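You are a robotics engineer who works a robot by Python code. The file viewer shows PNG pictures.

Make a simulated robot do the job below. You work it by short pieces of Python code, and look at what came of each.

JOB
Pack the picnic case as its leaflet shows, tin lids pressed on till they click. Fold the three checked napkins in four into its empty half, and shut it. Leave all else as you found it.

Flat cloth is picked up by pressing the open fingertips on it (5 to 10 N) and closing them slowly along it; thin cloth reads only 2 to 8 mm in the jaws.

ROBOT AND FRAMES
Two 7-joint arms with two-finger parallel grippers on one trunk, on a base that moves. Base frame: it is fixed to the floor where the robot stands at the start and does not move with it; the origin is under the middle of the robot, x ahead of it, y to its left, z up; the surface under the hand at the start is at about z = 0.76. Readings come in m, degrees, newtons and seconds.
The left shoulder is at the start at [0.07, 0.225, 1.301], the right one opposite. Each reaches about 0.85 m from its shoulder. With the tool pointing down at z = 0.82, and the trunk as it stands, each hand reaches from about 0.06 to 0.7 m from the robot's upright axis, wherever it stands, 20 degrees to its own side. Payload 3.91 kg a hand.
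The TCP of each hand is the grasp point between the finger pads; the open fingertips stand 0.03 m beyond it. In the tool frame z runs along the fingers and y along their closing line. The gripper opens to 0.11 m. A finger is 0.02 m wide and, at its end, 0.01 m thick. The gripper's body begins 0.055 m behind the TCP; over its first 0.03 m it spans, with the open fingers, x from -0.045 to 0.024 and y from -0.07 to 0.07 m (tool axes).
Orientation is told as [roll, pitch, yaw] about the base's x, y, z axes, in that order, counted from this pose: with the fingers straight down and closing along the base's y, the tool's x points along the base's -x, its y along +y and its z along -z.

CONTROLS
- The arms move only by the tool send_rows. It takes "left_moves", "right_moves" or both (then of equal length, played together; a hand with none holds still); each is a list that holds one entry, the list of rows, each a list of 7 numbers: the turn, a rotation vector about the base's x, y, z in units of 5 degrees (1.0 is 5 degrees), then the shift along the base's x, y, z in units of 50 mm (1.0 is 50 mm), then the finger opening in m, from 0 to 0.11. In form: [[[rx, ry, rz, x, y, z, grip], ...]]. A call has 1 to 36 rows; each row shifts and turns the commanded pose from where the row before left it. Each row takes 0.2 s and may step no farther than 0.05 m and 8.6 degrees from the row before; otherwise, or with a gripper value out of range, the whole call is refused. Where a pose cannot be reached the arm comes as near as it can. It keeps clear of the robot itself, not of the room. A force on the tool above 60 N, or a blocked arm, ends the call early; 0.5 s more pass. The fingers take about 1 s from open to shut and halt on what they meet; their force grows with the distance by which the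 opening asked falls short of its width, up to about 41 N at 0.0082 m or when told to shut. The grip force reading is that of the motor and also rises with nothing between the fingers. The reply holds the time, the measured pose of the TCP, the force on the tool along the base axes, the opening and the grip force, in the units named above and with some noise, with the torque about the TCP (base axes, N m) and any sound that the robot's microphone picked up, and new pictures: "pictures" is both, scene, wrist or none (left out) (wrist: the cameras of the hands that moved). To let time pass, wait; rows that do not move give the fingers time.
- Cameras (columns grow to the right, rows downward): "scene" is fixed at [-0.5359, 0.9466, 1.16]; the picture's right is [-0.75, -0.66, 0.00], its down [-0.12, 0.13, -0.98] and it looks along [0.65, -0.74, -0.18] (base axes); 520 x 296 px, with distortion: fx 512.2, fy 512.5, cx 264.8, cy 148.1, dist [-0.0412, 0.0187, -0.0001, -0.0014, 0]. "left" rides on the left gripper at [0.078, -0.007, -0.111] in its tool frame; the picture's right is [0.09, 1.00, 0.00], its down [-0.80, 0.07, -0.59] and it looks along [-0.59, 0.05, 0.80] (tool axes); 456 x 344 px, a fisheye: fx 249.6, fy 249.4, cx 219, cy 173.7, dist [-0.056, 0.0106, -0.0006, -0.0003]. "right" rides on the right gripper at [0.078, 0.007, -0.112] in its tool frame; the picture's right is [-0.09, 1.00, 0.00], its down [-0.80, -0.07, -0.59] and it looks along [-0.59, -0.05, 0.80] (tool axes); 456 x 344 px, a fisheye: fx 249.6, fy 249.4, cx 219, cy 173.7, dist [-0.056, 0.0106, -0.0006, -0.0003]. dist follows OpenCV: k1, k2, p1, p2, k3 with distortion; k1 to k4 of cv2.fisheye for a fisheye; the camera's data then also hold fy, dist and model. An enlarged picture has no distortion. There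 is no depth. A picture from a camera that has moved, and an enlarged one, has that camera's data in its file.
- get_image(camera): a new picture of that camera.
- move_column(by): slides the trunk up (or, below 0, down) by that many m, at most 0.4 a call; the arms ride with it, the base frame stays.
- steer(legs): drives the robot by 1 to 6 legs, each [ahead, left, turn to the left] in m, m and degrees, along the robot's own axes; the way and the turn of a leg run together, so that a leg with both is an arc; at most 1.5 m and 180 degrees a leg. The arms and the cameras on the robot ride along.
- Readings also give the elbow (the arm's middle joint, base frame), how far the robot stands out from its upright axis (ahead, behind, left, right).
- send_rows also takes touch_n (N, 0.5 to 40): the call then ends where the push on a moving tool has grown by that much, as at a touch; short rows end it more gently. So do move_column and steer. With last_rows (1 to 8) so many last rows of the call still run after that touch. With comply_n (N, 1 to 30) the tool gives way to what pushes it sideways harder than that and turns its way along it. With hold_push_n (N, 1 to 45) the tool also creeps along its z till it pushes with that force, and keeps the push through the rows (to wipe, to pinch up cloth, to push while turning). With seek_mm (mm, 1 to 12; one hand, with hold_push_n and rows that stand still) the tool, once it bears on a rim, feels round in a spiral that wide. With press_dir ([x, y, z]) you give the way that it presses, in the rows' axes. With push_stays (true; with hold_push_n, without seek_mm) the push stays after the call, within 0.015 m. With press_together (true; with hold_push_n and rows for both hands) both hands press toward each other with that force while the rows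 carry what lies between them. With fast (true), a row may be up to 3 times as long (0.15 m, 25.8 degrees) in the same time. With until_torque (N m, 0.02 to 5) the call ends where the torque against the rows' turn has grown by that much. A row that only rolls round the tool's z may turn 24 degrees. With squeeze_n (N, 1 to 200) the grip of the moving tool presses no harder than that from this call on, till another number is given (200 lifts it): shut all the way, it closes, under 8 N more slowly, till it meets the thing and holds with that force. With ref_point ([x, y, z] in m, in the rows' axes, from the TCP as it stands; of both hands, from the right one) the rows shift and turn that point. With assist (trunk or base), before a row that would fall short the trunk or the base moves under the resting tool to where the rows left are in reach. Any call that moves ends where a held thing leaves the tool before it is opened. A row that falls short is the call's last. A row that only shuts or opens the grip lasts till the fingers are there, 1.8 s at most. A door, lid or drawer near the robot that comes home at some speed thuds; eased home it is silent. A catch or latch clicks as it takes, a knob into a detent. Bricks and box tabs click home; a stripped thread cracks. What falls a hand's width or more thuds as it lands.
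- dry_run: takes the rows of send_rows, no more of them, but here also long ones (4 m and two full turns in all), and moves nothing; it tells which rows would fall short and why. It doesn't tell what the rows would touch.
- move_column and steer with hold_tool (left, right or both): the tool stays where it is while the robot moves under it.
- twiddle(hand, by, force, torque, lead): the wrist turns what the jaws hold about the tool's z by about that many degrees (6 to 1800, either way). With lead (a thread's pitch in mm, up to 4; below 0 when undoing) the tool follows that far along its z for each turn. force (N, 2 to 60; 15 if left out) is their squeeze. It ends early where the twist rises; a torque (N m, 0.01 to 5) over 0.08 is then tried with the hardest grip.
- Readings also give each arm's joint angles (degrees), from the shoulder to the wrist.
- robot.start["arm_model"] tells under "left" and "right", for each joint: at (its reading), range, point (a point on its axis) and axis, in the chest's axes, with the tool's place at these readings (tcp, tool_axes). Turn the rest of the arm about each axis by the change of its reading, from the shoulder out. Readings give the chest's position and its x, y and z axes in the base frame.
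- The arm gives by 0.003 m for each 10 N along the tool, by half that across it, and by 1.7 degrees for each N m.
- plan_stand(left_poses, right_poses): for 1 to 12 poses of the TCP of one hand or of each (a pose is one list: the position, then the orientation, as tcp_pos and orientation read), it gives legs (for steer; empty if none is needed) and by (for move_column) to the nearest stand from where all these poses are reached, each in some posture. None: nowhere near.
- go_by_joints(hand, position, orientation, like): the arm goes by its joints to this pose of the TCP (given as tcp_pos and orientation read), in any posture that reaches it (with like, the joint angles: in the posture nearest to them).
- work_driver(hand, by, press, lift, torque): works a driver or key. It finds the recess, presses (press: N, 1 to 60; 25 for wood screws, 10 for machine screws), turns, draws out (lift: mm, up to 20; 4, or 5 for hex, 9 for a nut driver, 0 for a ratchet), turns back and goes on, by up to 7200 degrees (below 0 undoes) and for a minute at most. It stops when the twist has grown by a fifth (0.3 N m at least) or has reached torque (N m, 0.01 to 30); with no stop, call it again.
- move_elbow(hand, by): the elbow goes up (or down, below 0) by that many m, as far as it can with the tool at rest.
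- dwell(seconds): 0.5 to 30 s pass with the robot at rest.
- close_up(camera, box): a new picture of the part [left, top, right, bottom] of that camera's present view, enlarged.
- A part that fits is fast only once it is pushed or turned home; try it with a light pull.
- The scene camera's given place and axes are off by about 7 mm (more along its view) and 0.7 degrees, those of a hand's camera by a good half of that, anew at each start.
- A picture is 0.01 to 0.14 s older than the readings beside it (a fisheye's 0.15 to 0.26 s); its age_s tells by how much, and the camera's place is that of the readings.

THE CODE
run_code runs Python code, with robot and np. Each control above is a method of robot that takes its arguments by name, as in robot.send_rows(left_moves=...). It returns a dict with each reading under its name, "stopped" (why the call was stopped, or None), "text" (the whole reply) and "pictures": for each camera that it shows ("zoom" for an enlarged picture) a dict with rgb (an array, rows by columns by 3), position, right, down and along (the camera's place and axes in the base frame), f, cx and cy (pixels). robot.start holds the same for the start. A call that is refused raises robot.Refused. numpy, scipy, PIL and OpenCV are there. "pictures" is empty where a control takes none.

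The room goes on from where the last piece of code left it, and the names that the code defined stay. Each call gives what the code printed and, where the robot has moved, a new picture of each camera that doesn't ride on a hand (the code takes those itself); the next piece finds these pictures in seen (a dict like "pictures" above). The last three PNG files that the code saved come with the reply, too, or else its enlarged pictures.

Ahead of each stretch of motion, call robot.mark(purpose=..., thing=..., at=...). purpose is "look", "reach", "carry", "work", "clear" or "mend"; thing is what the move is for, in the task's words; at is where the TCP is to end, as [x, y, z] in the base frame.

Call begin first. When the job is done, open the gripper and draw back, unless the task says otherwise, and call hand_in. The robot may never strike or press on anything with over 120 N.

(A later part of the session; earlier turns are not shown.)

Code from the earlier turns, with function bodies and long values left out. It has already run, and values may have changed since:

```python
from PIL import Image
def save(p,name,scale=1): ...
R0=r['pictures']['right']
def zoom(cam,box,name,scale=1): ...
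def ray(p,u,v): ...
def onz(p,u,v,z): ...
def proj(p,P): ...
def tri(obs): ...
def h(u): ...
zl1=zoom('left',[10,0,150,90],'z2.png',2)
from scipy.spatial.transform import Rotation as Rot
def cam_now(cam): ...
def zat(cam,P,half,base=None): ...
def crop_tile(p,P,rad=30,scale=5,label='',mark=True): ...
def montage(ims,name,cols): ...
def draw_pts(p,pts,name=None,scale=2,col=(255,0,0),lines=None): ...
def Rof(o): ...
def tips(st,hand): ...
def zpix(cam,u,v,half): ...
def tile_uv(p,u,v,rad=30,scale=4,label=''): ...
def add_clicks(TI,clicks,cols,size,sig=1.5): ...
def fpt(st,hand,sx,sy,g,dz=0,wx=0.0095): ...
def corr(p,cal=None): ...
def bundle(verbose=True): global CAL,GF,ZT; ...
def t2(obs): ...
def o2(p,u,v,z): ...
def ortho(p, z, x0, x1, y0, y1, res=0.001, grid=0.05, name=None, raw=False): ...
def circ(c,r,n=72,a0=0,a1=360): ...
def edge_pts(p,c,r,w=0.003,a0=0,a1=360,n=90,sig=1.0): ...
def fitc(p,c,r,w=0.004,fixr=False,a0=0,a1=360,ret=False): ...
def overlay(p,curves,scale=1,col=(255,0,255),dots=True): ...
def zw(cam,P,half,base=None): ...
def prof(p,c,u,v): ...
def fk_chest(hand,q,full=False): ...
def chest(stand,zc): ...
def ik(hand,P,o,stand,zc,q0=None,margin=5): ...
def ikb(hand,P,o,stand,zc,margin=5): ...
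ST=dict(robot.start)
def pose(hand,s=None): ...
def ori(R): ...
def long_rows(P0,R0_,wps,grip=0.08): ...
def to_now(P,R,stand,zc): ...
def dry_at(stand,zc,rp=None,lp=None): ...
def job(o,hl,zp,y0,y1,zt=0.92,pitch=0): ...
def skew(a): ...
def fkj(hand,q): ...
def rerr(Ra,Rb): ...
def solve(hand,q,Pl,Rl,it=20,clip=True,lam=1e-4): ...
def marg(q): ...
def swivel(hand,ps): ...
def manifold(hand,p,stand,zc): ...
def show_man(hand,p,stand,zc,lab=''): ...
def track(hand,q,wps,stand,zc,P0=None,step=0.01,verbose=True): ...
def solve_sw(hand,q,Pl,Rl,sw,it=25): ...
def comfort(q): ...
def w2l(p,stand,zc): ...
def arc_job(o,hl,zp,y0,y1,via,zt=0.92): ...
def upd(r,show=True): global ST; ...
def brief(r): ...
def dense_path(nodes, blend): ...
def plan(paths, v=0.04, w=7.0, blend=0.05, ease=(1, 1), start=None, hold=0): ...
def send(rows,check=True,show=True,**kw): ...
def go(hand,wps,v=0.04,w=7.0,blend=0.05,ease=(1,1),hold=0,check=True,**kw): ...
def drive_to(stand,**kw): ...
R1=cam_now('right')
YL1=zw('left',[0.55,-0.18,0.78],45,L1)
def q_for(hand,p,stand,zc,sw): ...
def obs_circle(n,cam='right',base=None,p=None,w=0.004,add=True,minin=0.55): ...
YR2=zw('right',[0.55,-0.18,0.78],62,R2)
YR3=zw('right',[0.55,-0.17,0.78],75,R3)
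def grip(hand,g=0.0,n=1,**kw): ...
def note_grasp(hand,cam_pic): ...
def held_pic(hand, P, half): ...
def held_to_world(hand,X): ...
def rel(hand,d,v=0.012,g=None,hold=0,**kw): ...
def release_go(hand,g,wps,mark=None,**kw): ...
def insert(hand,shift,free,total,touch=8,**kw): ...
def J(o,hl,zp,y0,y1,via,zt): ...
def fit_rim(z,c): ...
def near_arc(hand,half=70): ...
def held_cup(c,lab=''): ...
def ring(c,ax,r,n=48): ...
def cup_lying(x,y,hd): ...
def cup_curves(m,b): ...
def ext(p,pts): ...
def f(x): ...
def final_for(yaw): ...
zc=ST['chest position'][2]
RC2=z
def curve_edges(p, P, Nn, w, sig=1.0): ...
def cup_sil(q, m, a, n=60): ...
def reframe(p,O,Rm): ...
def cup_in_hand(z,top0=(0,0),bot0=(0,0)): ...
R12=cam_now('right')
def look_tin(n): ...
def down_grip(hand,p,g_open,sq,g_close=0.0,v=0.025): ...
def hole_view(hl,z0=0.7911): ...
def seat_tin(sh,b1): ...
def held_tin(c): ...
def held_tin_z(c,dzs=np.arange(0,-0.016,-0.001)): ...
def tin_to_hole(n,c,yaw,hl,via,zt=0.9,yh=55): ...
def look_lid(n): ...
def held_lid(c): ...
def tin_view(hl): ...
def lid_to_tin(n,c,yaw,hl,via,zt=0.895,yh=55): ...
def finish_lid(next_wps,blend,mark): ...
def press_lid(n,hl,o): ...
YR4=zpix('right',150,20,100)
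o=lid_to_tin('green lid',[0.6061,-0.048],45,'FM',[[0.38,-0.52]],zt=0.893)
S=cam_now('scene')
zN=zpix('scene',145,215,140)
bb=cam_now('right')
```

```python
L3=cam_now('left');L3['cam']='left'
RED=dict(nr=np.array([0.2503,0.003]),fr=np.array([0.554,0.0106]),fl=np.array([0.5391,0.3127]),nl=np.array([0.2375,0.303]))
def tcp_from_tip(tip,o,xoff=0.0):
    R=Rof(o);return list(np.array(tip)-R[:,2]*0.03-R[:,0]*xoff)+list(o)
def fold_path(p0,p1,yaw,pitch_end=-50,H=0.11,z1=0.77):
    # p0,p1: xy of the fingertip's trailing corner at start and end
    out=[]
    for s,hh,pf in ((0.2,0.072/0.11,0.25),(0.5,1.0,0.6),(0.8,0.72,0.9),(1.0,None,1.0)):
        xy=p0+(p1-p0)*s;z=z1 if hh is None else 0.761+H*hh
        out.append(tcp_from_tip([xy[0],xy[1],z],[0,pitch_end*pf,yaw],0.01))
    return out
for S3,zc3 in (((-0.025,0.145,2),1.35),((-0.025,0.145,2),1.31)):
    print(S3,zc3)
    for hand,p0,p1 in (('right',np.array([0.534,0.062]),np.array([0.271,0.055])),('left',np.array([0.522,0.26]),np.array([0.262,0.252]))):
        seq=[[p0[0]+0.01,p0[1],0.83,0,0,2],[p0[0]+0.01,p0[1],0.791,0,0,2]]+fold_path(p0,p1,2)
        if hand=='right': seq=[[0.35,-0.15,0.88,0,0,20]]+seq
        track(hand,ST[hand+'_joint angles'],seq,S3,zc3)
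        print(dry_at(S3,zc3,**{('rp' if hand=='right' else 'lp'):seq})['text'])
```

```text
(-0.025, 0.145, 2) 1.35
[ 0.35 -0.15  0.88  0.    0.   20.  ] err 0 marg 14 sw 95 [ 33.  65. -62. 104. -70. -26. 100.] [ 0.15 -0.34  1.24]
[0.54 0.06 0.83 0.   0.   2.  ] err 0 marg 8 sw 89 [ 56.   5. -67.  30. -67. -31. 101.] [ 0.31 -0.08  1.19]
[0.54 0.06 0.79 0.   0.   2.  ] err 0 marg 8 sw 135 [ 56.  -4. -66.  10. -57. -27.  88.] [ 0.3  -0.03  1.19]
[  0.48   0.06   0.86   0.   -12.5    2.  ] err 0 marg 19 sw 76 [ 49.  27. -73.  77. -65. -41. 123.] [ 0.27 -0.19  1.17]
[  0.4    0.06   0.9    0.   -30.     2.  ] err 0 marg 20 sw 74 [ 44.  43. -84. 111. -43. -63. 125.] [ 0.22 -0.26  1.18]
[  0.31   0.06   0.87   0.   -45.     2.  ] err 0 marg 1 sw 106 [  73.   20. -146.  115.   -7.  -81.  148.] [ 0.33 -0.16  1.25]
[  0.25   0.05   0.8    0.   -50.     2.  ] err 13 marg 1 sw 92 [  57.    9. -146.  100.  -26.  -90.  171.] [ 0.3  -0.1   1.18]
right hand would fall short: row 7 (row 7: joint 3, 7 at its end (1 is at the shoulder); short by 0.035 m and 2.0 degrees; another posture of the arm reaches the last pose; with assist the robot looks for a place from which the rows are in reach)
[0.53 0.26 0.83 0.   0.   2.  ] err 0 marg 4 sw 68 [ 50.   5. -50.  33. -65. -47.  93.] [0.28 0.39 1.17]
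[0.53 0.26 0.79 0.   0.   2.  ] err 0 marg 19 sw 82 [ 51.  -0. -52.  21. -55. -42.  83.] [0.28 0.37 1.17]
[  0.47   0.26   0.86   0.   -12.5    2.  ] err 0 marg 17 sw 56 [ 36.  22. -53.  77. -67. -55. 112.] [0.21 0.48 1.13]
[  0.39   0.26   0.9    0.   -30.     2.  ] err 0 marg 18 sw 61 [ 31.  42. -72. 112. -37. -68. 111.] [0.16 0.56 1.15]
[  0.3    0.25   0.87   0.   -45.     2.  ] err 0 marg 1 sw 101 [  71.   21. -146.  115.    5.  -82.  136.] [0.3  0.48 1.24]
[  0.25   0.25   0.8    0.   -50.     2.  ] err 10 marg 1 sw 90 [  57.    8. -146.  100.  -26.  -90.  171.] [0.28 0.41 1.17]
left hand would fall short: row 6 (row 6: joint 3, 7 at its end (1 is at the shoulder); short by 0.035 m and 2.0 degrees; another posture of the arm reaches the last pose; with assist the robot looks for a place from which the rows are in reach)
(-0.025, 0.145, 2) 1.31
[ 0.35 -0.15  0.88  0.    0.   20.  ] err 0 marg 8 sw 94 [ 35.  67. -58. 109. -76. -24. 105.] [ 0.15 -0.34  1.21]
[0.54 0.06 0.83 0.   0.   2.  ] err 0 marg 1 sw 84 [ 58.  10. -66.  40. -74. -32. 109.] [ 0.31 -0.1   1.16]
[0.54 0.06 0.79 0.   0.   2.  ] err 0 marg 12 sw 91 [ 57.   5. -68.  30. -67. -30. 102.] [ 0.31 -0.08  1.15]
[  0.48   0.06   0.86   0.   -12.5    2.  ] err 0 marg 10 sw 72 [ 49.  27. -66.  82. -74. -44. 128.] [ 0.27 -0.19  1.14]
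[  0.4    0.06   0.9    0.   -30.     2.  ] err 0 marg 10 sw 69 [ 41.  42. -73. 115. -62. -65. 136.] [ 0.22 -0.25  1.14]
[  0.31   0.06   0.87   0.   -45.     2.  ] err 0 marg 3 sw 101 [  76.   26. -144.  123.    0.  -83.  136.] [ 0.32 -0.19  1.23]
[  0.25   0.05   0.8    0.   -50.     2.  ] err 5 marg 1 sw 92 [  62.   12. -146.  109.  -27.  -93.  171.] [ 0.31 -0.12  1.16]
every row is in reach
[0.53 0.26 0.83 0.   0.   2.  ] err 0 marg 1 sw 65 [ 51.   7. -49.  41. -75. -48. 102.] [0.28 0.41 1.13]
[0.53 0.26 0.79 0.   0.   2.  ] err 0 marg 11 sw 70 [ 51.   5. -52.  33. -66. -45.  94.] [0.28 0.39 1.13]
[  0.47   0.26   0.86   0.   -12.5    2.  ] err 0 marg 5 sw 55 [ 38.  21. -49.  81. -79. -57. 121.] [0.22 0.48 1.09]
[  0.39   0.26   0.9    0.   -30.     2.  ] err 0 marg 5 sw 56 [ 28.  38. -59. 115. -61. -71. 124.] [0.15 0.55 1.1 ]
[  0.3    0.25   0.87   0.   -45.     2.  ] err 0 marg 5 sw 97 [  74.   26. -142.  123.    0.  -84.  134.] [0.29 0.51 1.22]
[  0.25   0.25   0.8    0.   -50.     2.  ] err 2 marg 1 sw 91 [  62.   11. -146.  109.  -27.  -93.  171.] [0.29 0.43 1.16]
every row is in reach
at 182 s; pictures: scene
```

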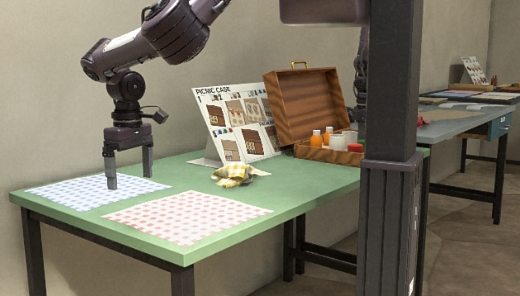

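```python
def track2(hand,q,wps,stand,zc,step=0.015):
    c,Rc=chest(stand,zc);P,R,_,_=fkj(hand,q);me=0;mm=999;which=0;q2=99
    for i,p in enumerate(wps):
        Pl=Rc.T@(np.array(p[:3])-c);Rl=Rc.T@Rof(p[3:6]);rv=rerr(Rl,R)
        n=int(max(np.linalg.norm(Pl-P)/step,np.linalg.norm(rv)/0.05,1))+1
        for k in range(1,n+1):
            q,e,ps=solve(hand,q,P+(Pl-P)*k/n,Rot.from_rotvec(rv*k/n).as_matrix()@R,6);me=max(me,e);q2=min(q2,q[1])
            if i>0 and marg(q).min()<mm: mm=marg(q).min();which=(i,marg(q).argmin()+1)
        P,R=Pl,Rl
    return q,round(me*1000),round(mm),which,round(q2)
for bx in (-0.02,-0.05,-0.08):
  for zc3 in (1.24,1.28,1.32):
    for pe in (-35,-45):
        S3=(bx,0.155,2);s=f'{bx} {zc3} {pe} '
        for hand,p0,p1 in (('right',np.array([0.534,0.062]),np.array([0.271,0.055])),('left',np.array([0.522,0.26]),np.array([0.262,0.252]))):
            seq=[[p0[0]+0.01,p0[1],0.815,0,0,2],[p0[0]+0.01,p0[1],0.791,0,0,2]]+fold_path(p0,p1,2,pe)
            q,e,m,w,q2=track2(hand,ST[hand+'_joint angles'],seq,S3,zc3)
            s+=f' | {hand[0]} err {e} marg {m} {tuple(int(a) for a in w)} q2min {q2} {q.round(0)}'
        print(s)
```

```text
-0.02 1.24 -35  | r err 8 marg 1 (2, 5) q2min 15 [  62.   34. -122.  127.  -55.  -81.  171.] | l err 17 marg 1 (2, 5) q2min 11 [  47.   34. -105.  124.  -69.  -86.  171.]
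-0.02 1.24 -45  | r err 25 marg 1 (2, 5) q2min 15 [  27.   35.  -89.  122.  -83. -105.  171.] | l err 13 marg 1 (2, 5) q2min 11 [  55.   27. -122.  122.  -53.  -96.  171.]
-0.02 1.28 -35  | r err 0 marg 1 (2, 5) q2min 11 [  69.   27. -138.  122.  -27.  -78.  158.] | l err 2 marg 1 (2, 5) q2min 7 [  61.   25. -126.  118.  -49.  -80.  171.]
-0.02 1.28 -45  | r err 0 marg 1 (5, 3) q2min 11 [  69.   17. -146.  119.  -25.  -90.  168.] | l err 0 marg 1 (2, 5) q2min 7 [  61.   19. -135.  116.  -39.  -92.  171.]
-0.02 1.32 -35  | r err 0 marg 1 (5, 3) q2min 7 [  64.   27. -146.  114.   11.  -75.  127.] | l err 0 marg 1 (3, 5) q2min 4 [  62.   23. -138.  113.  -11.  -77.  144.]
-0.02 1.32 -45  | r err 6 marg 1 (5, 3) q2min 7 [  64.   13. -146.  110.  -27.  -87.  171.] | l err 0 marg 1 (5, 3) q2min 4 [  63.   12. -146.  109.  -17.  -88.  161.]
-0.05 1.24 -35  | r err 2 marg 1 (2, 5) q2min 8 [  68.   36. -125.  126.  -44.  -75.  161.] | l err 11 marg 1 (2, 5) q2min 4 [  55.   32. -109.  122.  -65.  -79.  171.]
-0.05 1.24 -45  | r err 0 marg 1 (2, 5) q2min 8 [  71.   25. -136.  124.  -40.  -87.  171.] | l err 7 marg 1 (2, 5) q2min 4 [  60.   27. -123.  121.  -52.  -91.  171.]
-0.05 1.28 -35  | r err 0 marg 1 (3, 5) q2min 4 [  68.   34. -137.  120.   -9.  -74.  136.] | l err 0 marg 1 (2, 5) q2min 0 [  64.   28. -126.  117.  -38.  -76.  159.]
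-0.05 1.28 -45  | r err 0 marg 1 (5, 3) q2min 4 [  72.   17. -146.  117.  -25.  -85.  167.] | l err 0 marg 1 (2, 5) q2min 0 [  66.   18. -137.  115.  -32.  -86.  166.]
-0.05 1.32 -35  | r err 0 marg 1 (1, 4) q2min -5 [  64.   30. -140.  113.    4.  -71.  128.] | l err 0 marg 3 (3, 5) q2min -5 [  59.   29. -133.  111.   -2.  -74.  128.]
-0.05 1.32 -45  | r err 6 marg 1 (1, 4) q2min -5 [  67.   13. -146.  109.  -27.  -83.  171.] | l err 0 marg 1 (5, 3) q2min -5 [  65.   13. -146.  108.  -11.  -83.  155.]
-0.08 1.24 -35  | r err 0 marg 1 (1, 4) q2min -6 [  67.   41. -122.  124.  -32.  -72.  144.] | l err 4 marg 1 (1, 4) q2min -8 [  60.   33. -111.  120.  -55.  -74.  162.]
-0.08 1.24 -45  | r err 0 marg 1 (1, 4) q2min -6 [  78.   25. -142.  123.  -23.  -82.  158.] | l err 1 marg 1 (1, 4) q2min -8 [  66.   25. -125.  119.  -50.  -85.  171.]
-0.08 1.28 -35  | r err 0 marg 1 (1, 4) q2min -5 [  61.   41. -127.  118.   -0.  -70.  117.] | l err 0 marg 1 (1, 4) q2min -8 [  62.   33. -122.  115.  -26.  -73.  142.]
-0.08 1.28 -45  | r err 1 marg 1 (1, 4) q2min -5 [  76.   17. -146.  115.  -25.  -80.  168.] | l err 0 marg 1 (1, 4) q2min -8 [  70.   20. -140.  114.  -13.  -82.  148.]
-0.08 1.32 -35  | r err 0 marg 2 (1, 4) q2min -6 [  49.   41. -122.  110.   19.  -66.   96.] | l err 0 marg 3 (1, 4) q2min -10 [  54.   34. -124.  108.    4.  -70.  114.]
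-0.08 1.32 -45  | r err 0 marg 1 (5, 3) q2min -6 [  56.   26. -146.  104.   54.  -72.   87.] | l err 1 marg 1 (5, 3) q2min -10 [  64.   18. -146.  106.   16.  -79.  126.]
at 182 s; pictures: none, as the robot has not moved
```

```python
q=corr(zN);ta=np.array([np.cos(np.radians(3)),np.sin(np.radians(3)),0]);tb=np.array([-ta[1],ta[0],0])
Cn=o2(zN,668,438,0.76);Cf=o2(zN,17,211,0.76);print(Cn,Cf)
for d in (0.01,0.02,0.03,0.04):
    print(d,[np.round(proj(q,P)[0]*2+.5) for P in (Cf-ta*d-tb*d-[0,0,0.1],Cf-ta*(d+.04)-tb*(d+.04)-[0,0,0.1],Cn+ta*(d+.04)-tb*d-[0,0,0.1],Cn+ta*d-tb*(d+.04)-[0,0,0.1])])
im=ortho(R0,0.25,-0.1,0.45,-0.5,0.4,0.001,0.1);im2=ortho(R1,0.25,-0.1,0.45,-0.5,0.4,0.001,0.1);montage([im,im2],'z1.png',1)
```

```text
[0.2136 0.3253 0.76  ] [0.933  0.3625 0.76  ]
0.01 [array([ 49., 334.]), array([125., 331.]), array([625., 577.]), array([726., 571.])]
0.02 [array([ 68., 333.]), array([144., 330.]), array([627., 566.]), array([726., 560.])]
0.03 [array([ 87., 333.]), array([162., 330.]), array([628., 555.]), array([726., 549.])]
0.04 [array([106., 332.]), array([181., 329.]), array([629., 544.]), array([726., 538.])]
at 182 s; pictures: z1.png
```

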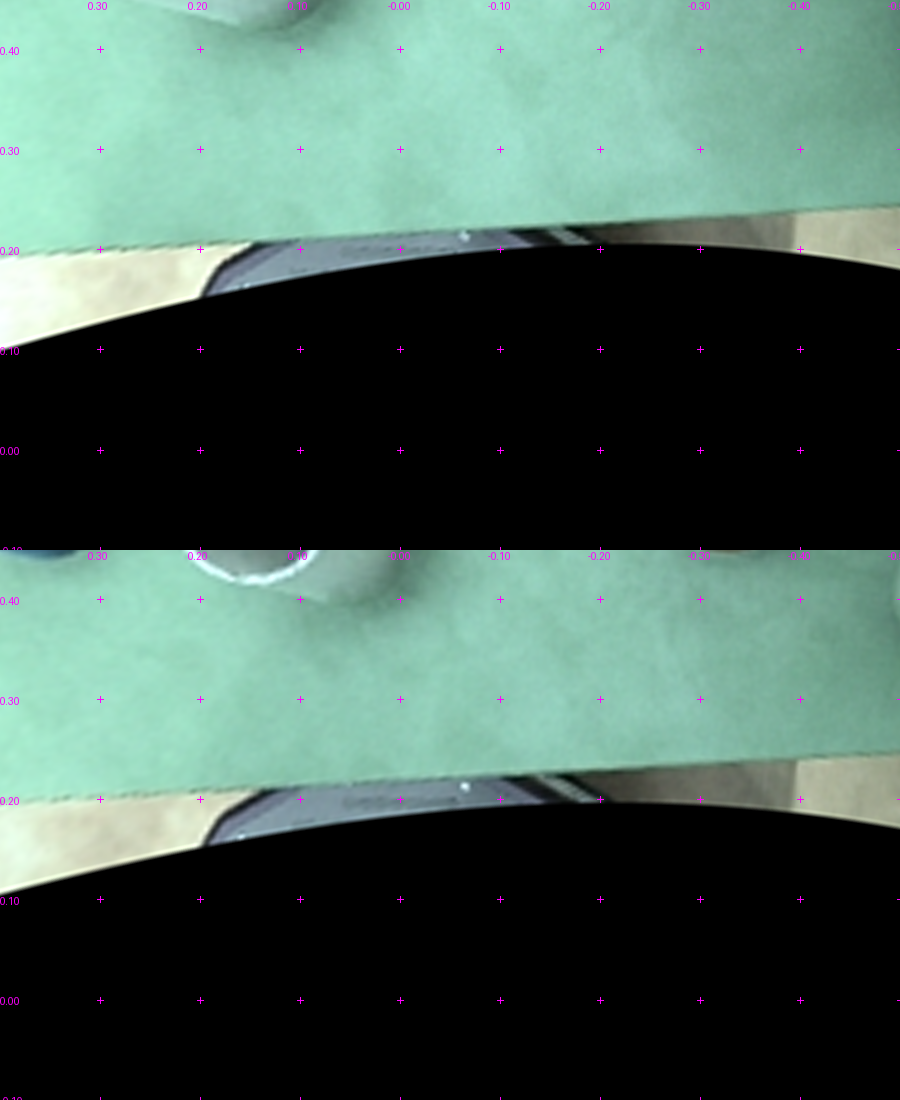

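```python
SHOW=['left','right']
S3=(-0.055,0.15,2)
robot.mark(purpose='clear',thing='green lid',at=[0.381,-0.661,0.9])
send({'right':[[0,0,0,0,0,-0.0035/.05,0.0],[0,0,0,0,0,0,0.0],[0,0,0,0,0,0,0.062]]},check=False,show=False)
zcn=ST['chest position'][2]
def rel_pose(p,stand):
    P,R=to_now(p[:3],Rof(p[3:6]),stand,ST['chest position'][2]);return list(P)+list(ori(R))+list(p[6:])
P,_=pose('right');Pl,_=pose('left');ol=ST['left_orientation']
rT=rel_pose([0.53,0.045,0.925,0,0,2,0.04],S3);lT=rel_pose([0.52,0.275,0.925,0,0,2,0.04],S3)
robot.mark(purpose='reach',thing='red napkin',at=[0.544,0.045,0.791])
rows=plan({'right':[[P[0],P[1],0.9,0,0,55,0.062],[0.50,-0.33,0.915,0,0,35,0.05],rT],'left':[list(Pl)+list(ol),list((Pl+np.array(lT[:3]))/2)+[0,0,15,0.07],lT]},blend=[0,0.018,0.12,0])
send(rows)
def drive_legs(stands,**kw):
    x,y,hd=ST['robot x, y, heading'];legs=[]
    for s in stands:
        th=np.radians(s[2]-hd);d=Rot.from_euler('z',-np.radians(hd)-th/2).apply([s[0]-x,s[1]-y,0])/np.sinc(th/2/np.pi)
        legs.append([float(d[0]),float(d[1]),float(np.degrees(th))]);x,y,hd=s
    return upd(robot.steer(legs=legs,**kw))
drive_legs([(-0.045,0.05,4),S3])
```

```text
t=188.5 stop=None
  left: [0.6311, 0.1741, 0.9249] [0.2, 0.0, 15.0] F[-0.1, -0.5, -0.3] T[0.13, 0.16, -0.06] open 0.04 gf 0.0 q[59, 10, -64, 41, -77, -34, 110]
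  right: [0.6932, -0.048, 0.9247] [-0.2, -0.3, 15.5] F[-3.1, -0.2, 1.0] T[0.0, -0.42, -0.13] open 0.0403 gf 0.1 q[64, 13, -77, 44, -75, -22, 114] base [0.1005, -0.0793, 15.2] zc 1.3899 ["left joints allow a turn about the tool's z of: [330.0, -200.0]", "right joints allow a turn about the tool's z of: [210.0, -330.0]", 'stops so far: 1']
t=191.5 stop=None
  left: [0.5215, 0.2767, 0.9241] [-0.1, 0.0, 1.9] F[-0.4, 0.0, -0.2] T[0.09, 0.01, -0.04] open 0.04 gf 0.1 q[59, 10, -64, 41, -76, -34, 110]
  right: [0.5312, 0.0463, 0.9248] [-0.2, -0.3, 2.4] F[-1.5, 1.7, 2.3] T[-0.3, -0.18, -0.15] open 0.0403 gf 0.1 q[64, 13, -77, 44, -75, -22, 114] base [-0.0521, 0.1479, 2.0] zc 1.3899 ['stops so far: 1']
at 191 s; pictures: scene
```

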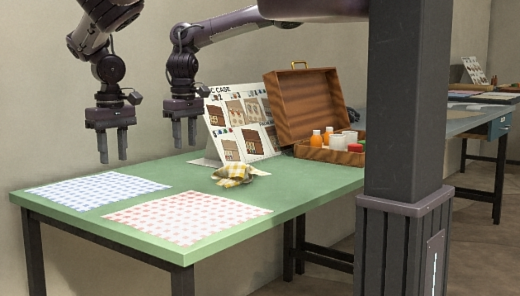

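```python
def both():
    a=cam_now('left');a['cam']='left';b=cam_now('right');b['cam']='right';return a,b
La,Ra=both()
ims=[]
for cam,b,c in (('left',La,RED['fl']),('right',Ra,RED['fr'])):
    z=zw(cam,list(c)+[0.761],70,b)
    ims.append(ortho(z,0.761,c[0]-0.08,c[0]+0.03,c[1]-0.08,c[1]+0.08,0.00025,0.01))
montage(ims,'z1.png',2)
montage([Image.fromarray(La['rgb']),Image.fromarray(Ra['rgb'])],'z2.png',2)
now=ST['robot x, y, heading']
for zc3 in (1.28,1.30,1.32):
  for pe in (-38,):
    pp={}
    for hand,p0,p1 in (('right',np.array([0.534,0.062]),np.array([0.271,0.055])),('left',np.array([0.522,0.26]),np.array([0.262,0.252]))):
        pp[hand]=[[p0[0]+0.01,p0[1],0.815,0,0,2],[p0[0]+0.01,p0[1],0.787,0,0,2]]+fold_path(p0,p1,2,pe)
        print(zc3,hand,track2(hand,ST[hand+'_joint angles'],pp[hand],now,zc3))
    print(dry_at(now,zc3,pp['right'],pp['left'])['text'])
```

```text
1.28 right (array([  70.6956,   27.065 , -139.2233,  118.8881,  -16.3703,  -76.812 ,
        148.5506]), 0, 5, (3, np.int64(5)), -1)
1.28 left (array([  67.0816,   25.5627, -132.8203,  117.3024,  -30.2928,  -78.0544,
        157.7302]), 0, 1, (3, np.int64(5)), -1)
every row is in reach
1.3 right (array([ 49.2799, -22.    , -79.7401,   3.    , -83.    , -53.0649,
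       136.7133]), 235, 1, (2, np.int64(4)), -22)
1.3 left (array([  66.553 ,   24.1811, -137.5435,  114.1599,  -15.7924,  -76.9848,
        147.7296]), 0, 5, (1, np.int64(4)), -6)
every row is in reach
1.32 right (array([  65.1666,   25.4927, -144.0958,  111.2457,    8.7928,  -74.3323,
        128.6266]), 0, 1, (1, np.int64(4)), -6)
1.32 left (array([  64.7176,   22.8421, -140.4158,  110.4514,   -5.4148,  -75.7189,
        140.4458]), 0, 1, (1, np.int64(4)), -8)
every row is in reach
at 191 s; pictures: scene, z1.png, z2.png
```

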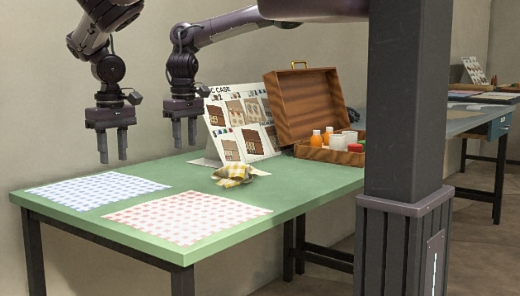

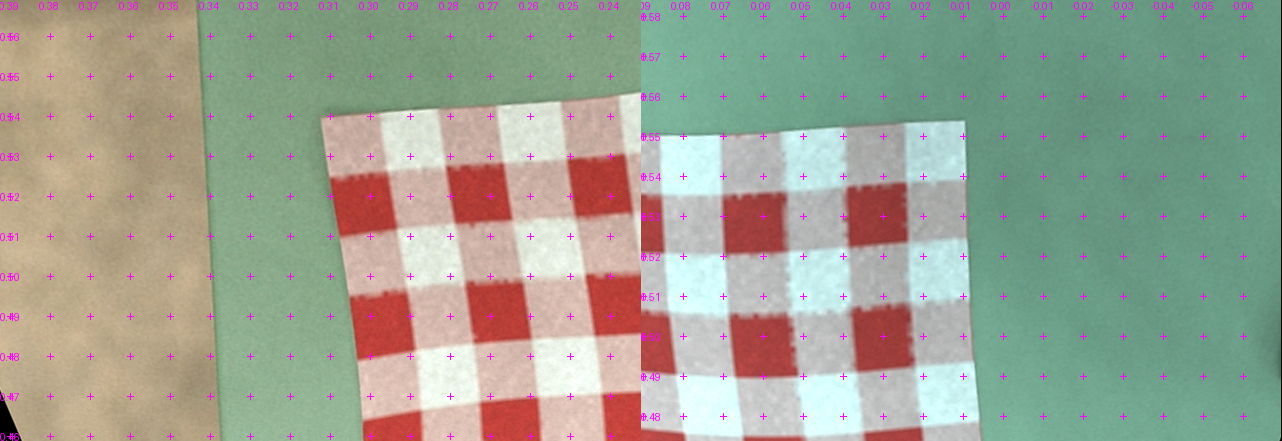

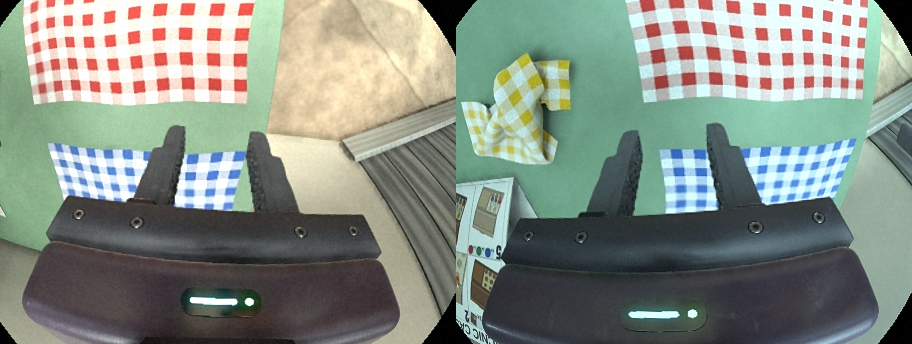

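```python
upd(robot.move_column(by=-0.11))
pR=[0.542,0.0415];pL=[0.5315,0.2785]
send(plan({'right':[pR+[0.80,0,0,3,0.04],pR+[0.7925,0,0,3,0.04]],'left':[pL+[0.80,0,0,3,0.04],pL+[0.7925,0,0,3,0.04]]},v=0.012,blend=0.004,hold=1))
def pinch_rows(gap,shift,n=5,wait=4):
    rows=[[0,0,0,0,0,0,gap]]*wait
    for k in range(1,n+1): rows.append([0,0,0,shift[0]/n/.05,shift[1]/n/.05,0,max(0.0,gap*(1-k/n))])
    rows+=[[0,0,0,0,0,0,0.0]]*2
    return [[float(a) for a in r] for r in rows]
robot.mark(purpose='work',thing='red napkin: pinch its far corners',at=pR+[0.79])
send({'right':pinch_rows(0.04,tb*0.019),'left':pinch_rows(0.04,-tb*0.019)},check=False,hold_push_n=7)
La,Ra=both()
def ztip(cam,half=70):
    P,R=pose(cam);return zw(cam,P+R[:,2]*0.03,half)
montage([Image.fromarray(ztip('left')['rgb']),Image.fromarray(ztip('right')['rgb'])],'z1.png',2)
save(zpix('scene',150,190,65),'z2.png',2)
```

```text
t=193.4 stop=None
  left: [0.5218, 0.2753, 0.8155] [0.0, -0.1, 1.8] F[1.3, -0.5, -0.4] T[0.09, 0.13, -0.15] open 0.04 gf 0.0 q[60, 10, -64, 41, -77, -33, 110]
  right: [0.5305, 0.0443, 0.8154] [-0.1, -0.4, 2.3] F[-2.2, 0.8, 1.6] T[-0.12, -0.38, -0.12] open 0.0403 gf 0.0 q[64, 13, -76, 44, -75, -23, 114] base [-0.052, 0.1477, 1.9] zc 1.2795 ['stops so far: 1']
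t=194.9 stop=None
  left: [0.5315, 0.2781, 0.7915] [0.1, 0.1, 2.8] F[0.6, -0.8, 0.9] T[0.16, 0.19, -0.06] open 0.04 gf 0.0 q[60, 6, -66, 30, -71, -31, 103]
  right: [0.5432, 0.0417, 0.7917] [-0.1, 0.0, 2.9] F[-2.1, -0.2, 3.2] T[0.05, -0.1, 0.0] open 0.0403 gf 0.1 q[64, 7, -78, 31, -70, -20, 106] base [-0.052, 0.1477, 1.9] zc 1.2795 ["left joints allow a turn about the tool's z of: [330.0, -190.0]", "right joints allow a turn about the tool's z of: [200.0, -320.0]", 'stops so far: 1']
t=197.3 stop=None
  left: [0.5328, 0.2599, 0.7912] [0.0, 0.1, 2.8] F[-0.2, 1.7, 6.2] T[0.05, 0.04, -0.03] open 0.0023 gf 6.1 q[61, 2, -66, 25, -70, -32, 102]
  right: [0.5426, 0.061, 0.7914] [-0.1, 0.0, 3.3] F[-1.3, -2.8, 6.0] T[0.15, 0.14, 0.01] open 0.0018 gf 40.8 q[64, 3, -78, 26, -70, -20, 105] base [-0.052, 0.1477, 1.9] zc 1.2795 ["left joints allow a turn about the tool's z of: [330.0, -180.0]", "right joints allow a turn about the tool's z of: [190.0, -320.0]", 'stops so far: 1']
at 197 s; pictures: scene, z1.png, z2.png
```

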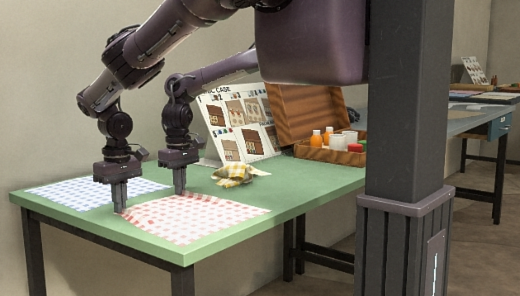

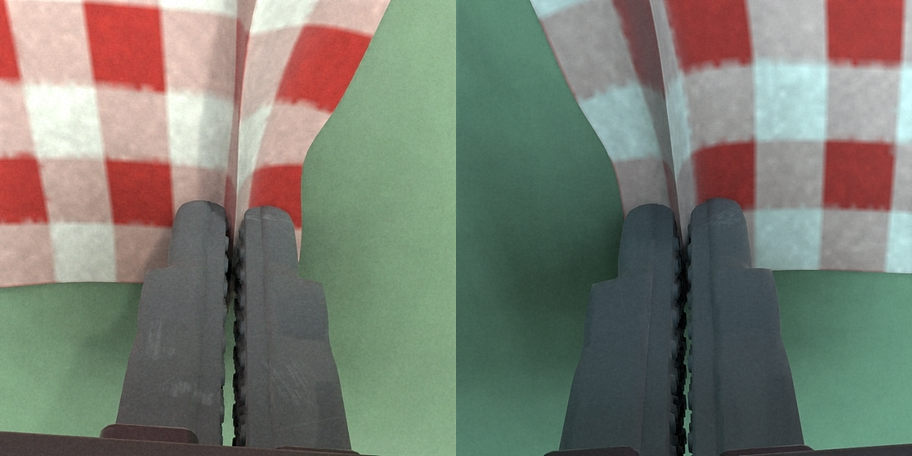

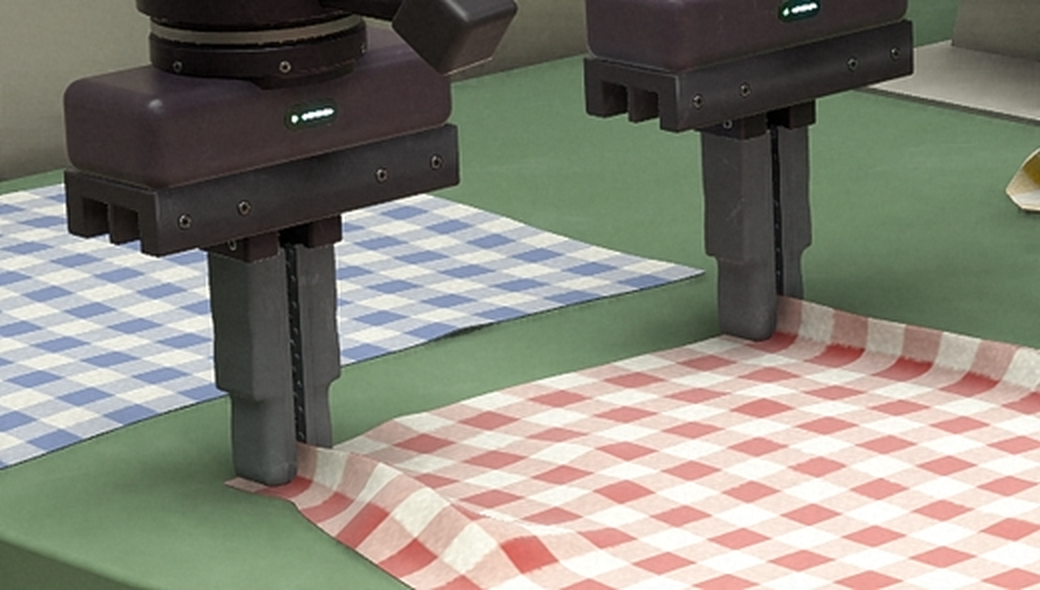

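```python
zN2=zpix('scene',185,218,95)
im=ortho(zN2,0.7605,0.2,0.6,-0.05,0.36,0.0006,0.05)
PR,_=pose('right');PL,_=pose('left')
fr_=fold_path(np.array([PR[0]-0.01,PR[1]]),np.array([0.271,0.054]),3,-38)
fl_=fold_path(np.array([PL[0]-0.01,PL[1]]),np.array([0.263,0.253]),3,-38)
robot.mark(purpose='work',thing='red napkin: first fold',at=fr_[-1][:3])
rows=plan({'right':fr_[:3],'left':fl_[:3]},v=0.022,w=4,blend=0.05,hold=1)
for h_ in rows: rows[h_]=[[0,0,0,0,0,0,0.0]]+rows[h_]
send(rows)
zN3=zpix('scene',185,205,95);save(zN3,'z2.png',2)
La,Ra=both()
montage([im,ortho(zN3,0.7605,0.2,0.6,-0.05,0.36,0.0006,0.05)],'z1.png',2)
montage([Image.fromarray(La['rgb']),Image.fromarray(Ra['rgb'])],'z3.png',2)
```

```text
t=201.8 stop=None
  left: [0.3056, 0.2537, 0.8676] [0.1, -34.2, 3.2] F[-1.4, -1.3, 0.6] T[0.13, 0.02, 0.14] open 0.0023 gf 5.2 q[46, 42, -89, 123, -58, -76, 147]
  right: [0.3146, 0.0545, 0.868] [0.0, -34.2, 2.8] F[0.1, 1.3, 1.5] T[-0.21, 0.19, -0.28] open 0.0018 gf 40.7 q[54, 46, -99, 125, -48, -71, 142] base [-0.052, 0.1477, 1.9] zc 1.2805 ["left joints allow a turn about the tool's z of: [360.0, -200.0]", "right joints allow a turn about the tool's z of: [200.0, -360.0]", 'stops so far: 1']
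at 202 s; pictures: scene, z2.png, z1.png, z3.png
```

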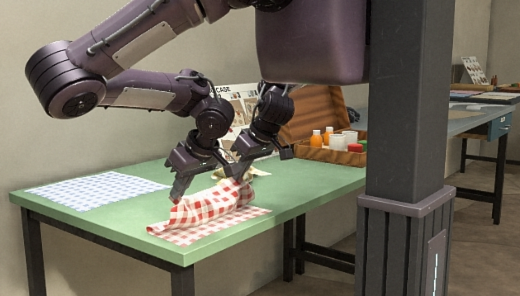

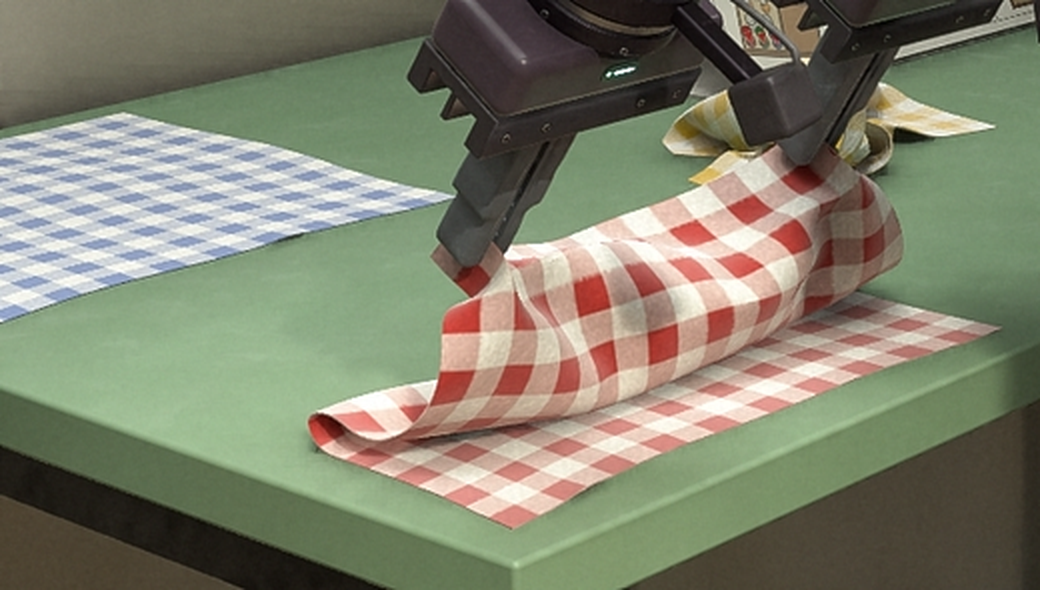

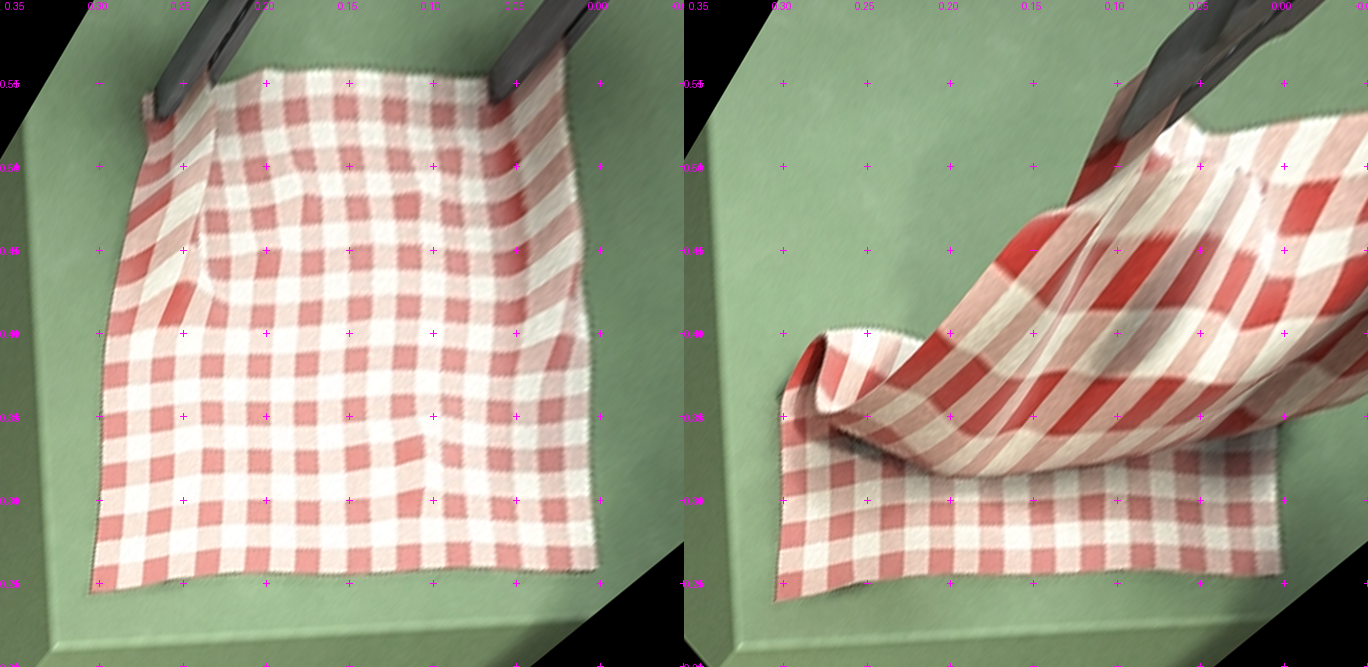

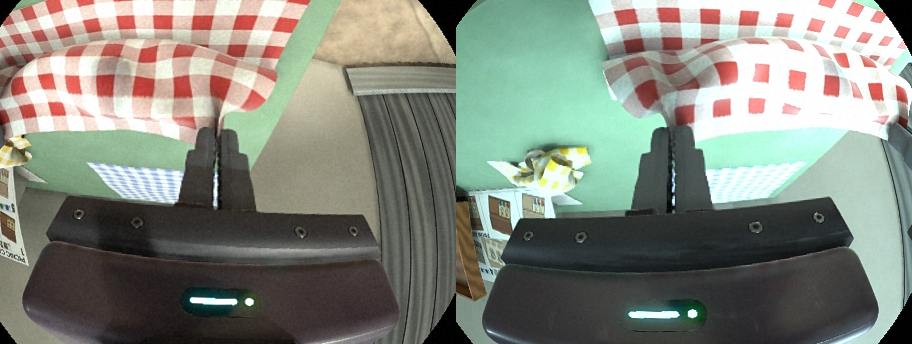

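```python
now=ST['robot x, y, heading'];zc3=ST['chest position'][2]
def cur(hand): return list(ST[hand+'_tcp_pos'])+list(ST[hand+'_orientation'])
endR=[tcp_from_tip([0.317,0.054,0.828],[0,-62,3]),tcp_from_tip([0.281,0.054,0.79],[0,-85,3])]
endL=[tcp_from_tip([0.309,0.253,0.828],[0,-62,3]),tcp_from_tip([0.273,0.253,0.79],[0,-85,3])]
for back in (0.15,0.25,0.33):
    S=(now[0]-back,now[1],now[2])
    for hand,e in (('right',endR),('left',endL)):
        print(back,hand);track(hand,ST[hand+'_joint angles'],[cur(hand)]+e,S,zc3)
    print(dry_at(S,zc3,[cur('right')]+endR,[cur('left')]+endL)['text'])
```

```text
0.15 right
[  0.31   0.05   0.87   0.   -34.2    2.8 ] err 0 marg 20 sw 90 [ 63.  40. -94. 102. -45. -51. 131.] [ 0.1  -0.24  1.17]
[  0.29   0.05   0.84   0.   -62.     3.  ] err 0 marg 1 sw 114 [  74.   25. -146.  100.   44.  -69.   98.] [ 0.14 -0.18  1.19]
[  0.25   0.05   0.79   0.   -85.     3.  ] err 36 marg 1 sw 106 [  47.   15. -146.   69.   83.  -58.   72.] [ 0.08 -0.13  1.07]
0.15 left
[  0.31   0.25   0.87   0.1  -34.2    3.2 ] err 0 marg 22 sw 83 [ 58.  35. -87.  99. -51. -56. 133.] [0.07 0.54 1.14]
[  0.28   0.25   0.84   0.   -62.     3.  ] err 0 marg 2 sw 118 [  79.   18. -145.  101.   15.  -77.  127.] [0.14 0.47 1.21]
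[  0.24   0.25   0.79   0.   -85.     3.  ] err 28 marg 1 sw 120 [  63.    1. -146.   81.  -25. -102.  171.] [0.12 0.38 1.13]
every row is in reach
0.25 right
[  0.31   0.05   0.87   0.   -34.2    2.8 ] err 0 marg 20 sw 93 [ 67.  31. -92.  81. -42. -39. 122.] [ 0.03 -0.2   1.18]
[  0.29   0.05   0.84   0.   -62.     3.  ] err 0 marg 20 sw 107 [  69.   30. -127.   86.   21.  -55.  104.] [ 0.03 -0.2   1.17]
[  0.25   0.05   0.79   0.   -85.     3.  ] err 0 marg 1 sw 112 [  50.   11. -146.   55.   71.  -61.   87.] [-0.01 -0.11  1.08]
0.25 left
[  0.31   0.25   0.87   0.1  -34.2    3.2 ] err 0 marg 22 sw 87 [ 63.  26. -87.  78. -46. -45. 123.] [0.01 0.5  1.16]
[  0.28   0.25   0.84   0.   -62.     3.  ] err 0 marg 21 sw 106 [  70.   23. -126.   84.   13.  -61.  112.] [0.02 0.49 1.17]
[  0.24   0.25   0.79   0.   -85.     3.  ] err 0 marg 1 sw 107 [  49.    6. -146.   52.   69.  -66.   87.] [-0.02  0.41  1.07]
every row is in reach
0.33 right
[  0.31   0.05   0.87   0.   -34.2    2.8 ] err 0 marg 20 sw 97 [ 69.  20. -92.  57. -40. -28. 113.] [-0.03 -0.15  1.18]
[  0.29   0.05   0.84   0.   -62.     3.  ] err 0 marg 32 sw 102 [  65.   25. -115.   70.   11.  -44.  104.] [-0.05 -0.18  1.16]
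[  0.25   0.05   0.79   0.   -85.     3.  ] err 0 marg 9 sw 108 [  50.    9. -138.   41.   51.  -51.  102.] [-0.08 -0.1   1.08]
0.33 left
[  0.31   0.25   0.87   0.1  -34.2    3.2 ] err 0 marg 22 sw 91 [ 67.  14. -86.  54. -42. -34. 113.] [-0.05  0.44  1.16]
[  0.28   0.25   0.84   0.   -62.     3.  ] err 0 marg 33 sw 100 [  65.   19. -114.   67.    7.  -49.  108.] [-0.06  0.47  1.15]
[  0.24   0.25   0.79   0.   -85.     3.  ] err 0 marg 4 sw 112 [  52.    3. -143.   41.   43.  -60.  110.] [-0.09  0.39  1.09]
every row is in reach
at 202 s; pictures: scene
```

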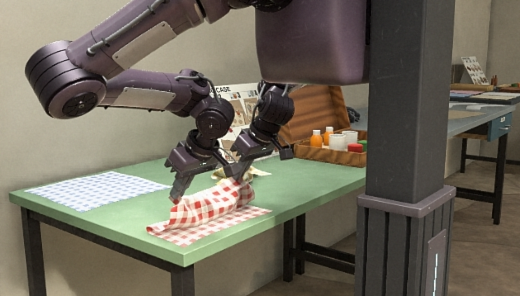

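```python
ims=[ortho(p,0.0,-1.2,0.6,-1.0,1.0,0.003,0.25) for p in (bb,R12)]
montage(ims,'z1.png',2)
for back in (0.12,0.2):
    S=(now[0]-back,now[1],now[2])
    print(back,dry_at(S,zc3,[cur('right')]+endR,[cur('left')]+endL)['text'])
```

```text
0.12 every row is in reach
0.2 every row is in reach
at 202 s; pictures: scene, z1.png
```

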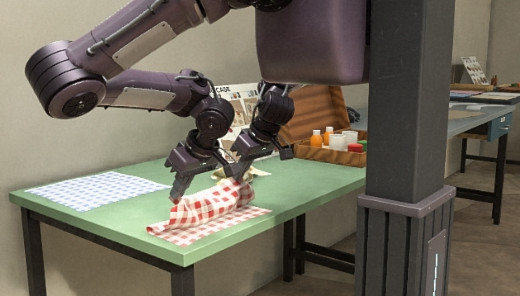

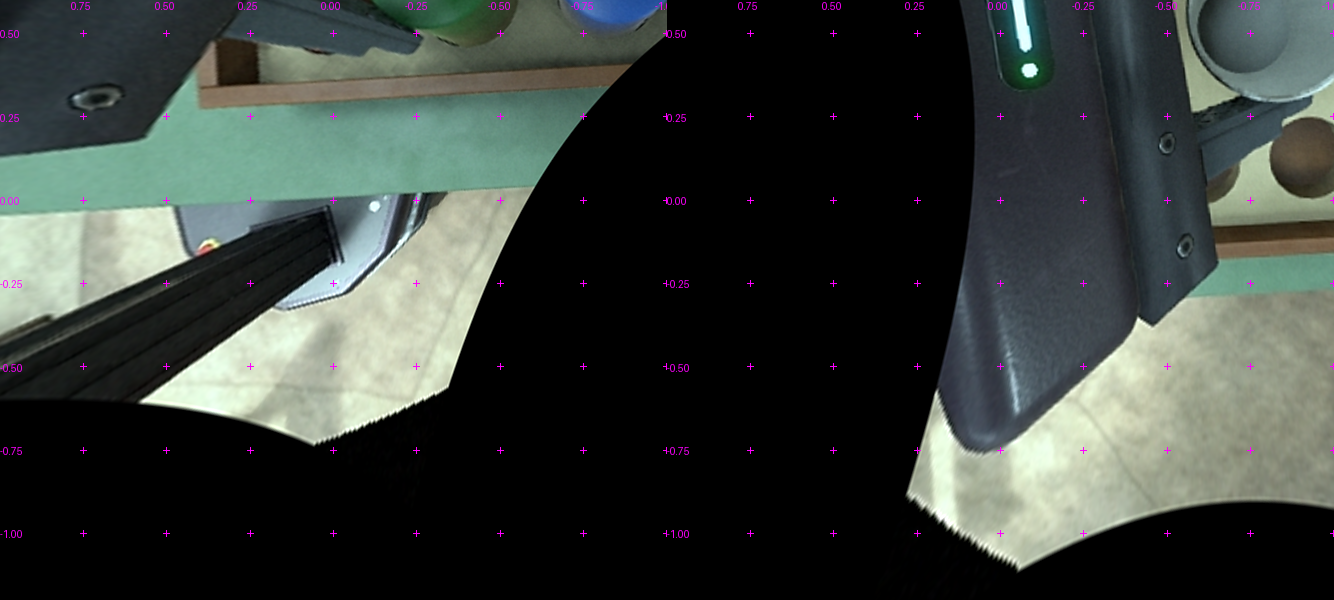

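```python
upd(robot.steer(legs=[[-0.15,0,0]],hold_tool='both'))
send(plan({'right':endR,'left':endL},v=0.015,w=5,blend=0.03,hold=1))
def scene_cloth(name='z2.png',u=185,v=210,half=95):
    z=zpix('scene',u,v,half);save(z,name,2);return z
zN3=scene_cloth()
La,Ra=both()
montage([Image.fromarray(La['rgb']),Image.fromarray(Ra['rgb'])],'z3.png',2)
```

```text
t=205.3 stop=None
  left: [0.3088, 0.2546, 0.8678] [0.1, -34.2, 3.3] F[0.2, 0.5, -0.7] T[-0.04, -0.19, -0.08] open 0.0023 gf 5.5 q[58, 36, -87, 101, -50, -56, 133]
  right: [0.3175, 0.0558, 0.8676] [0.1, -34.2, 3.0] F[-1.4, 0.6, 0.0] T[-0.07, -0.05, -0.06] open 0.0018 gf 40.7 q[62, 39, -92, 102, -46, -52, 131] base [-0.2012, 0.1426, 2.1] zc 1.2806 ['stops so far: 1']
t=211.3 stop=None
  left: [0.2424, 0.2508, 0.7931] [-0.3, -84.9, 3.2] F[-0.7, -2.1, 1.5] T[0.1, 0.16, 0.4] open 0.0023 gf 5.8 q[-6, 14, -56, 75, 59, 9, 27]
  right: [0.2513, 0.0526, 0.793] [0.5, -85.3, 2.5] F[-1.3, 0.8, 3.2] T[-0.09, 0.54, -0.16] open 0.0018 gf 41.2 q[22, 21, -105, 68, 84, -24, 48] base [-0.2011, 0.1426, 2.1] zc 1.2813 ["left joints allow a turn about the tool's z of: [210.0, -170.0]", "right joints allow a turn about the tool's z of: [180.0, -220.0]", 'stops so far: 1']
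at 211 s; pictures: scene, z2.png, z3.png
```

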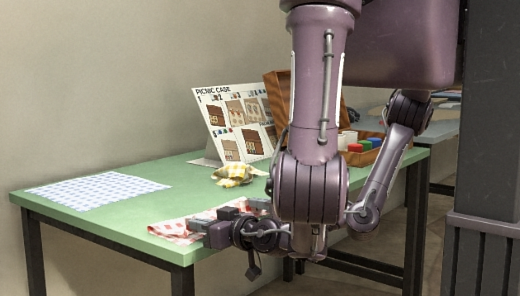

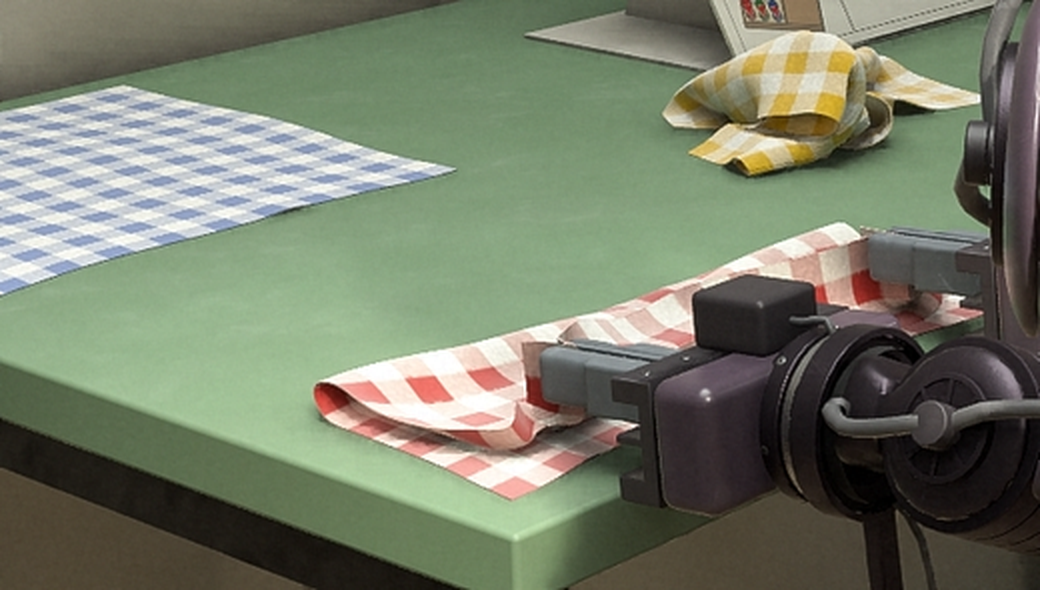

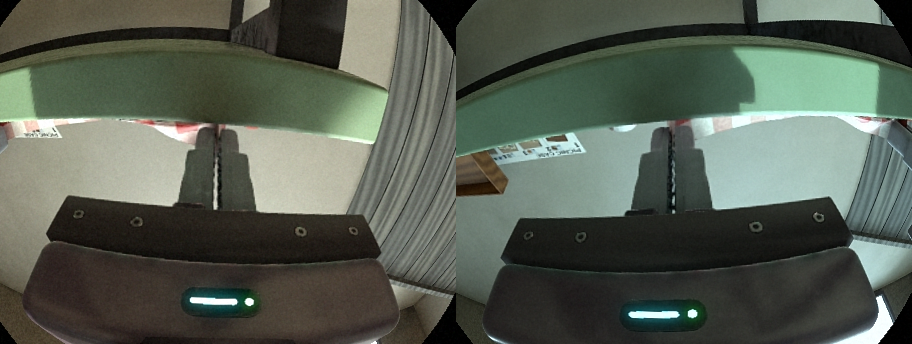

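```python
robot.mark(purpose='clear',thing='red napkin',at=[0.2,0.05,0.86])
send({'right':[[0,0,0,0,0,0,0.04]]*2,'left':[[0,0,0,0,0,0,0.04]]*2},check=False,show=False)
PR,_=pose('right');PL,_=pose('left')
send(plan({'right':[list(PR+[-0.04,0,0.004])+[0,-83,3],list(PR+[-0.04,0,0.09])+[0,-45,3]],'left':[list(PL+[-0.04,0,0.004])+[0,-83,3],list(PL+[-0.04,0.03,0.09])+[0,-45,3]]},v=0.025,blend=0.02,hold=1))
zN3=scene_cloth()
La,Ra=both()
montage([Image.fromarray(La['rgb']),Image.fromarray(Ra['rgb'])],'z3.png',2)
```

```text
t=214.9 stop=None
  left: [0.2025, 0.2808, 0.8831] [0.0, -45.2, 2.9] F[-2.2, -1.7, -0.6] T[0.19, -0.42, 0.02] open 0.0403 gf 0.0 q[-13, 28, -47, 122, 50, -53, 5]
  right: [0.2108, 0.0522, 0.8826] [-0.5, -45.0, 3.3] F[-0.4, 1.6, 0.4] T[-0.16, 0.18, -0.29] open 0.0398 gf 0.1 q[14, 41, -77, 120, 56, -63, 26] base [-0.2011, 0.1427, 2.1] zc 1.2807 ["left joints allow a turn about the tool's z of: [360.0, -120.0]", "right joints allow a turn about the tool's z of: [190.0, -360.0]", 'stops so far: 1']
at 215 s; pictures: scene, z2.png, z3.png
```

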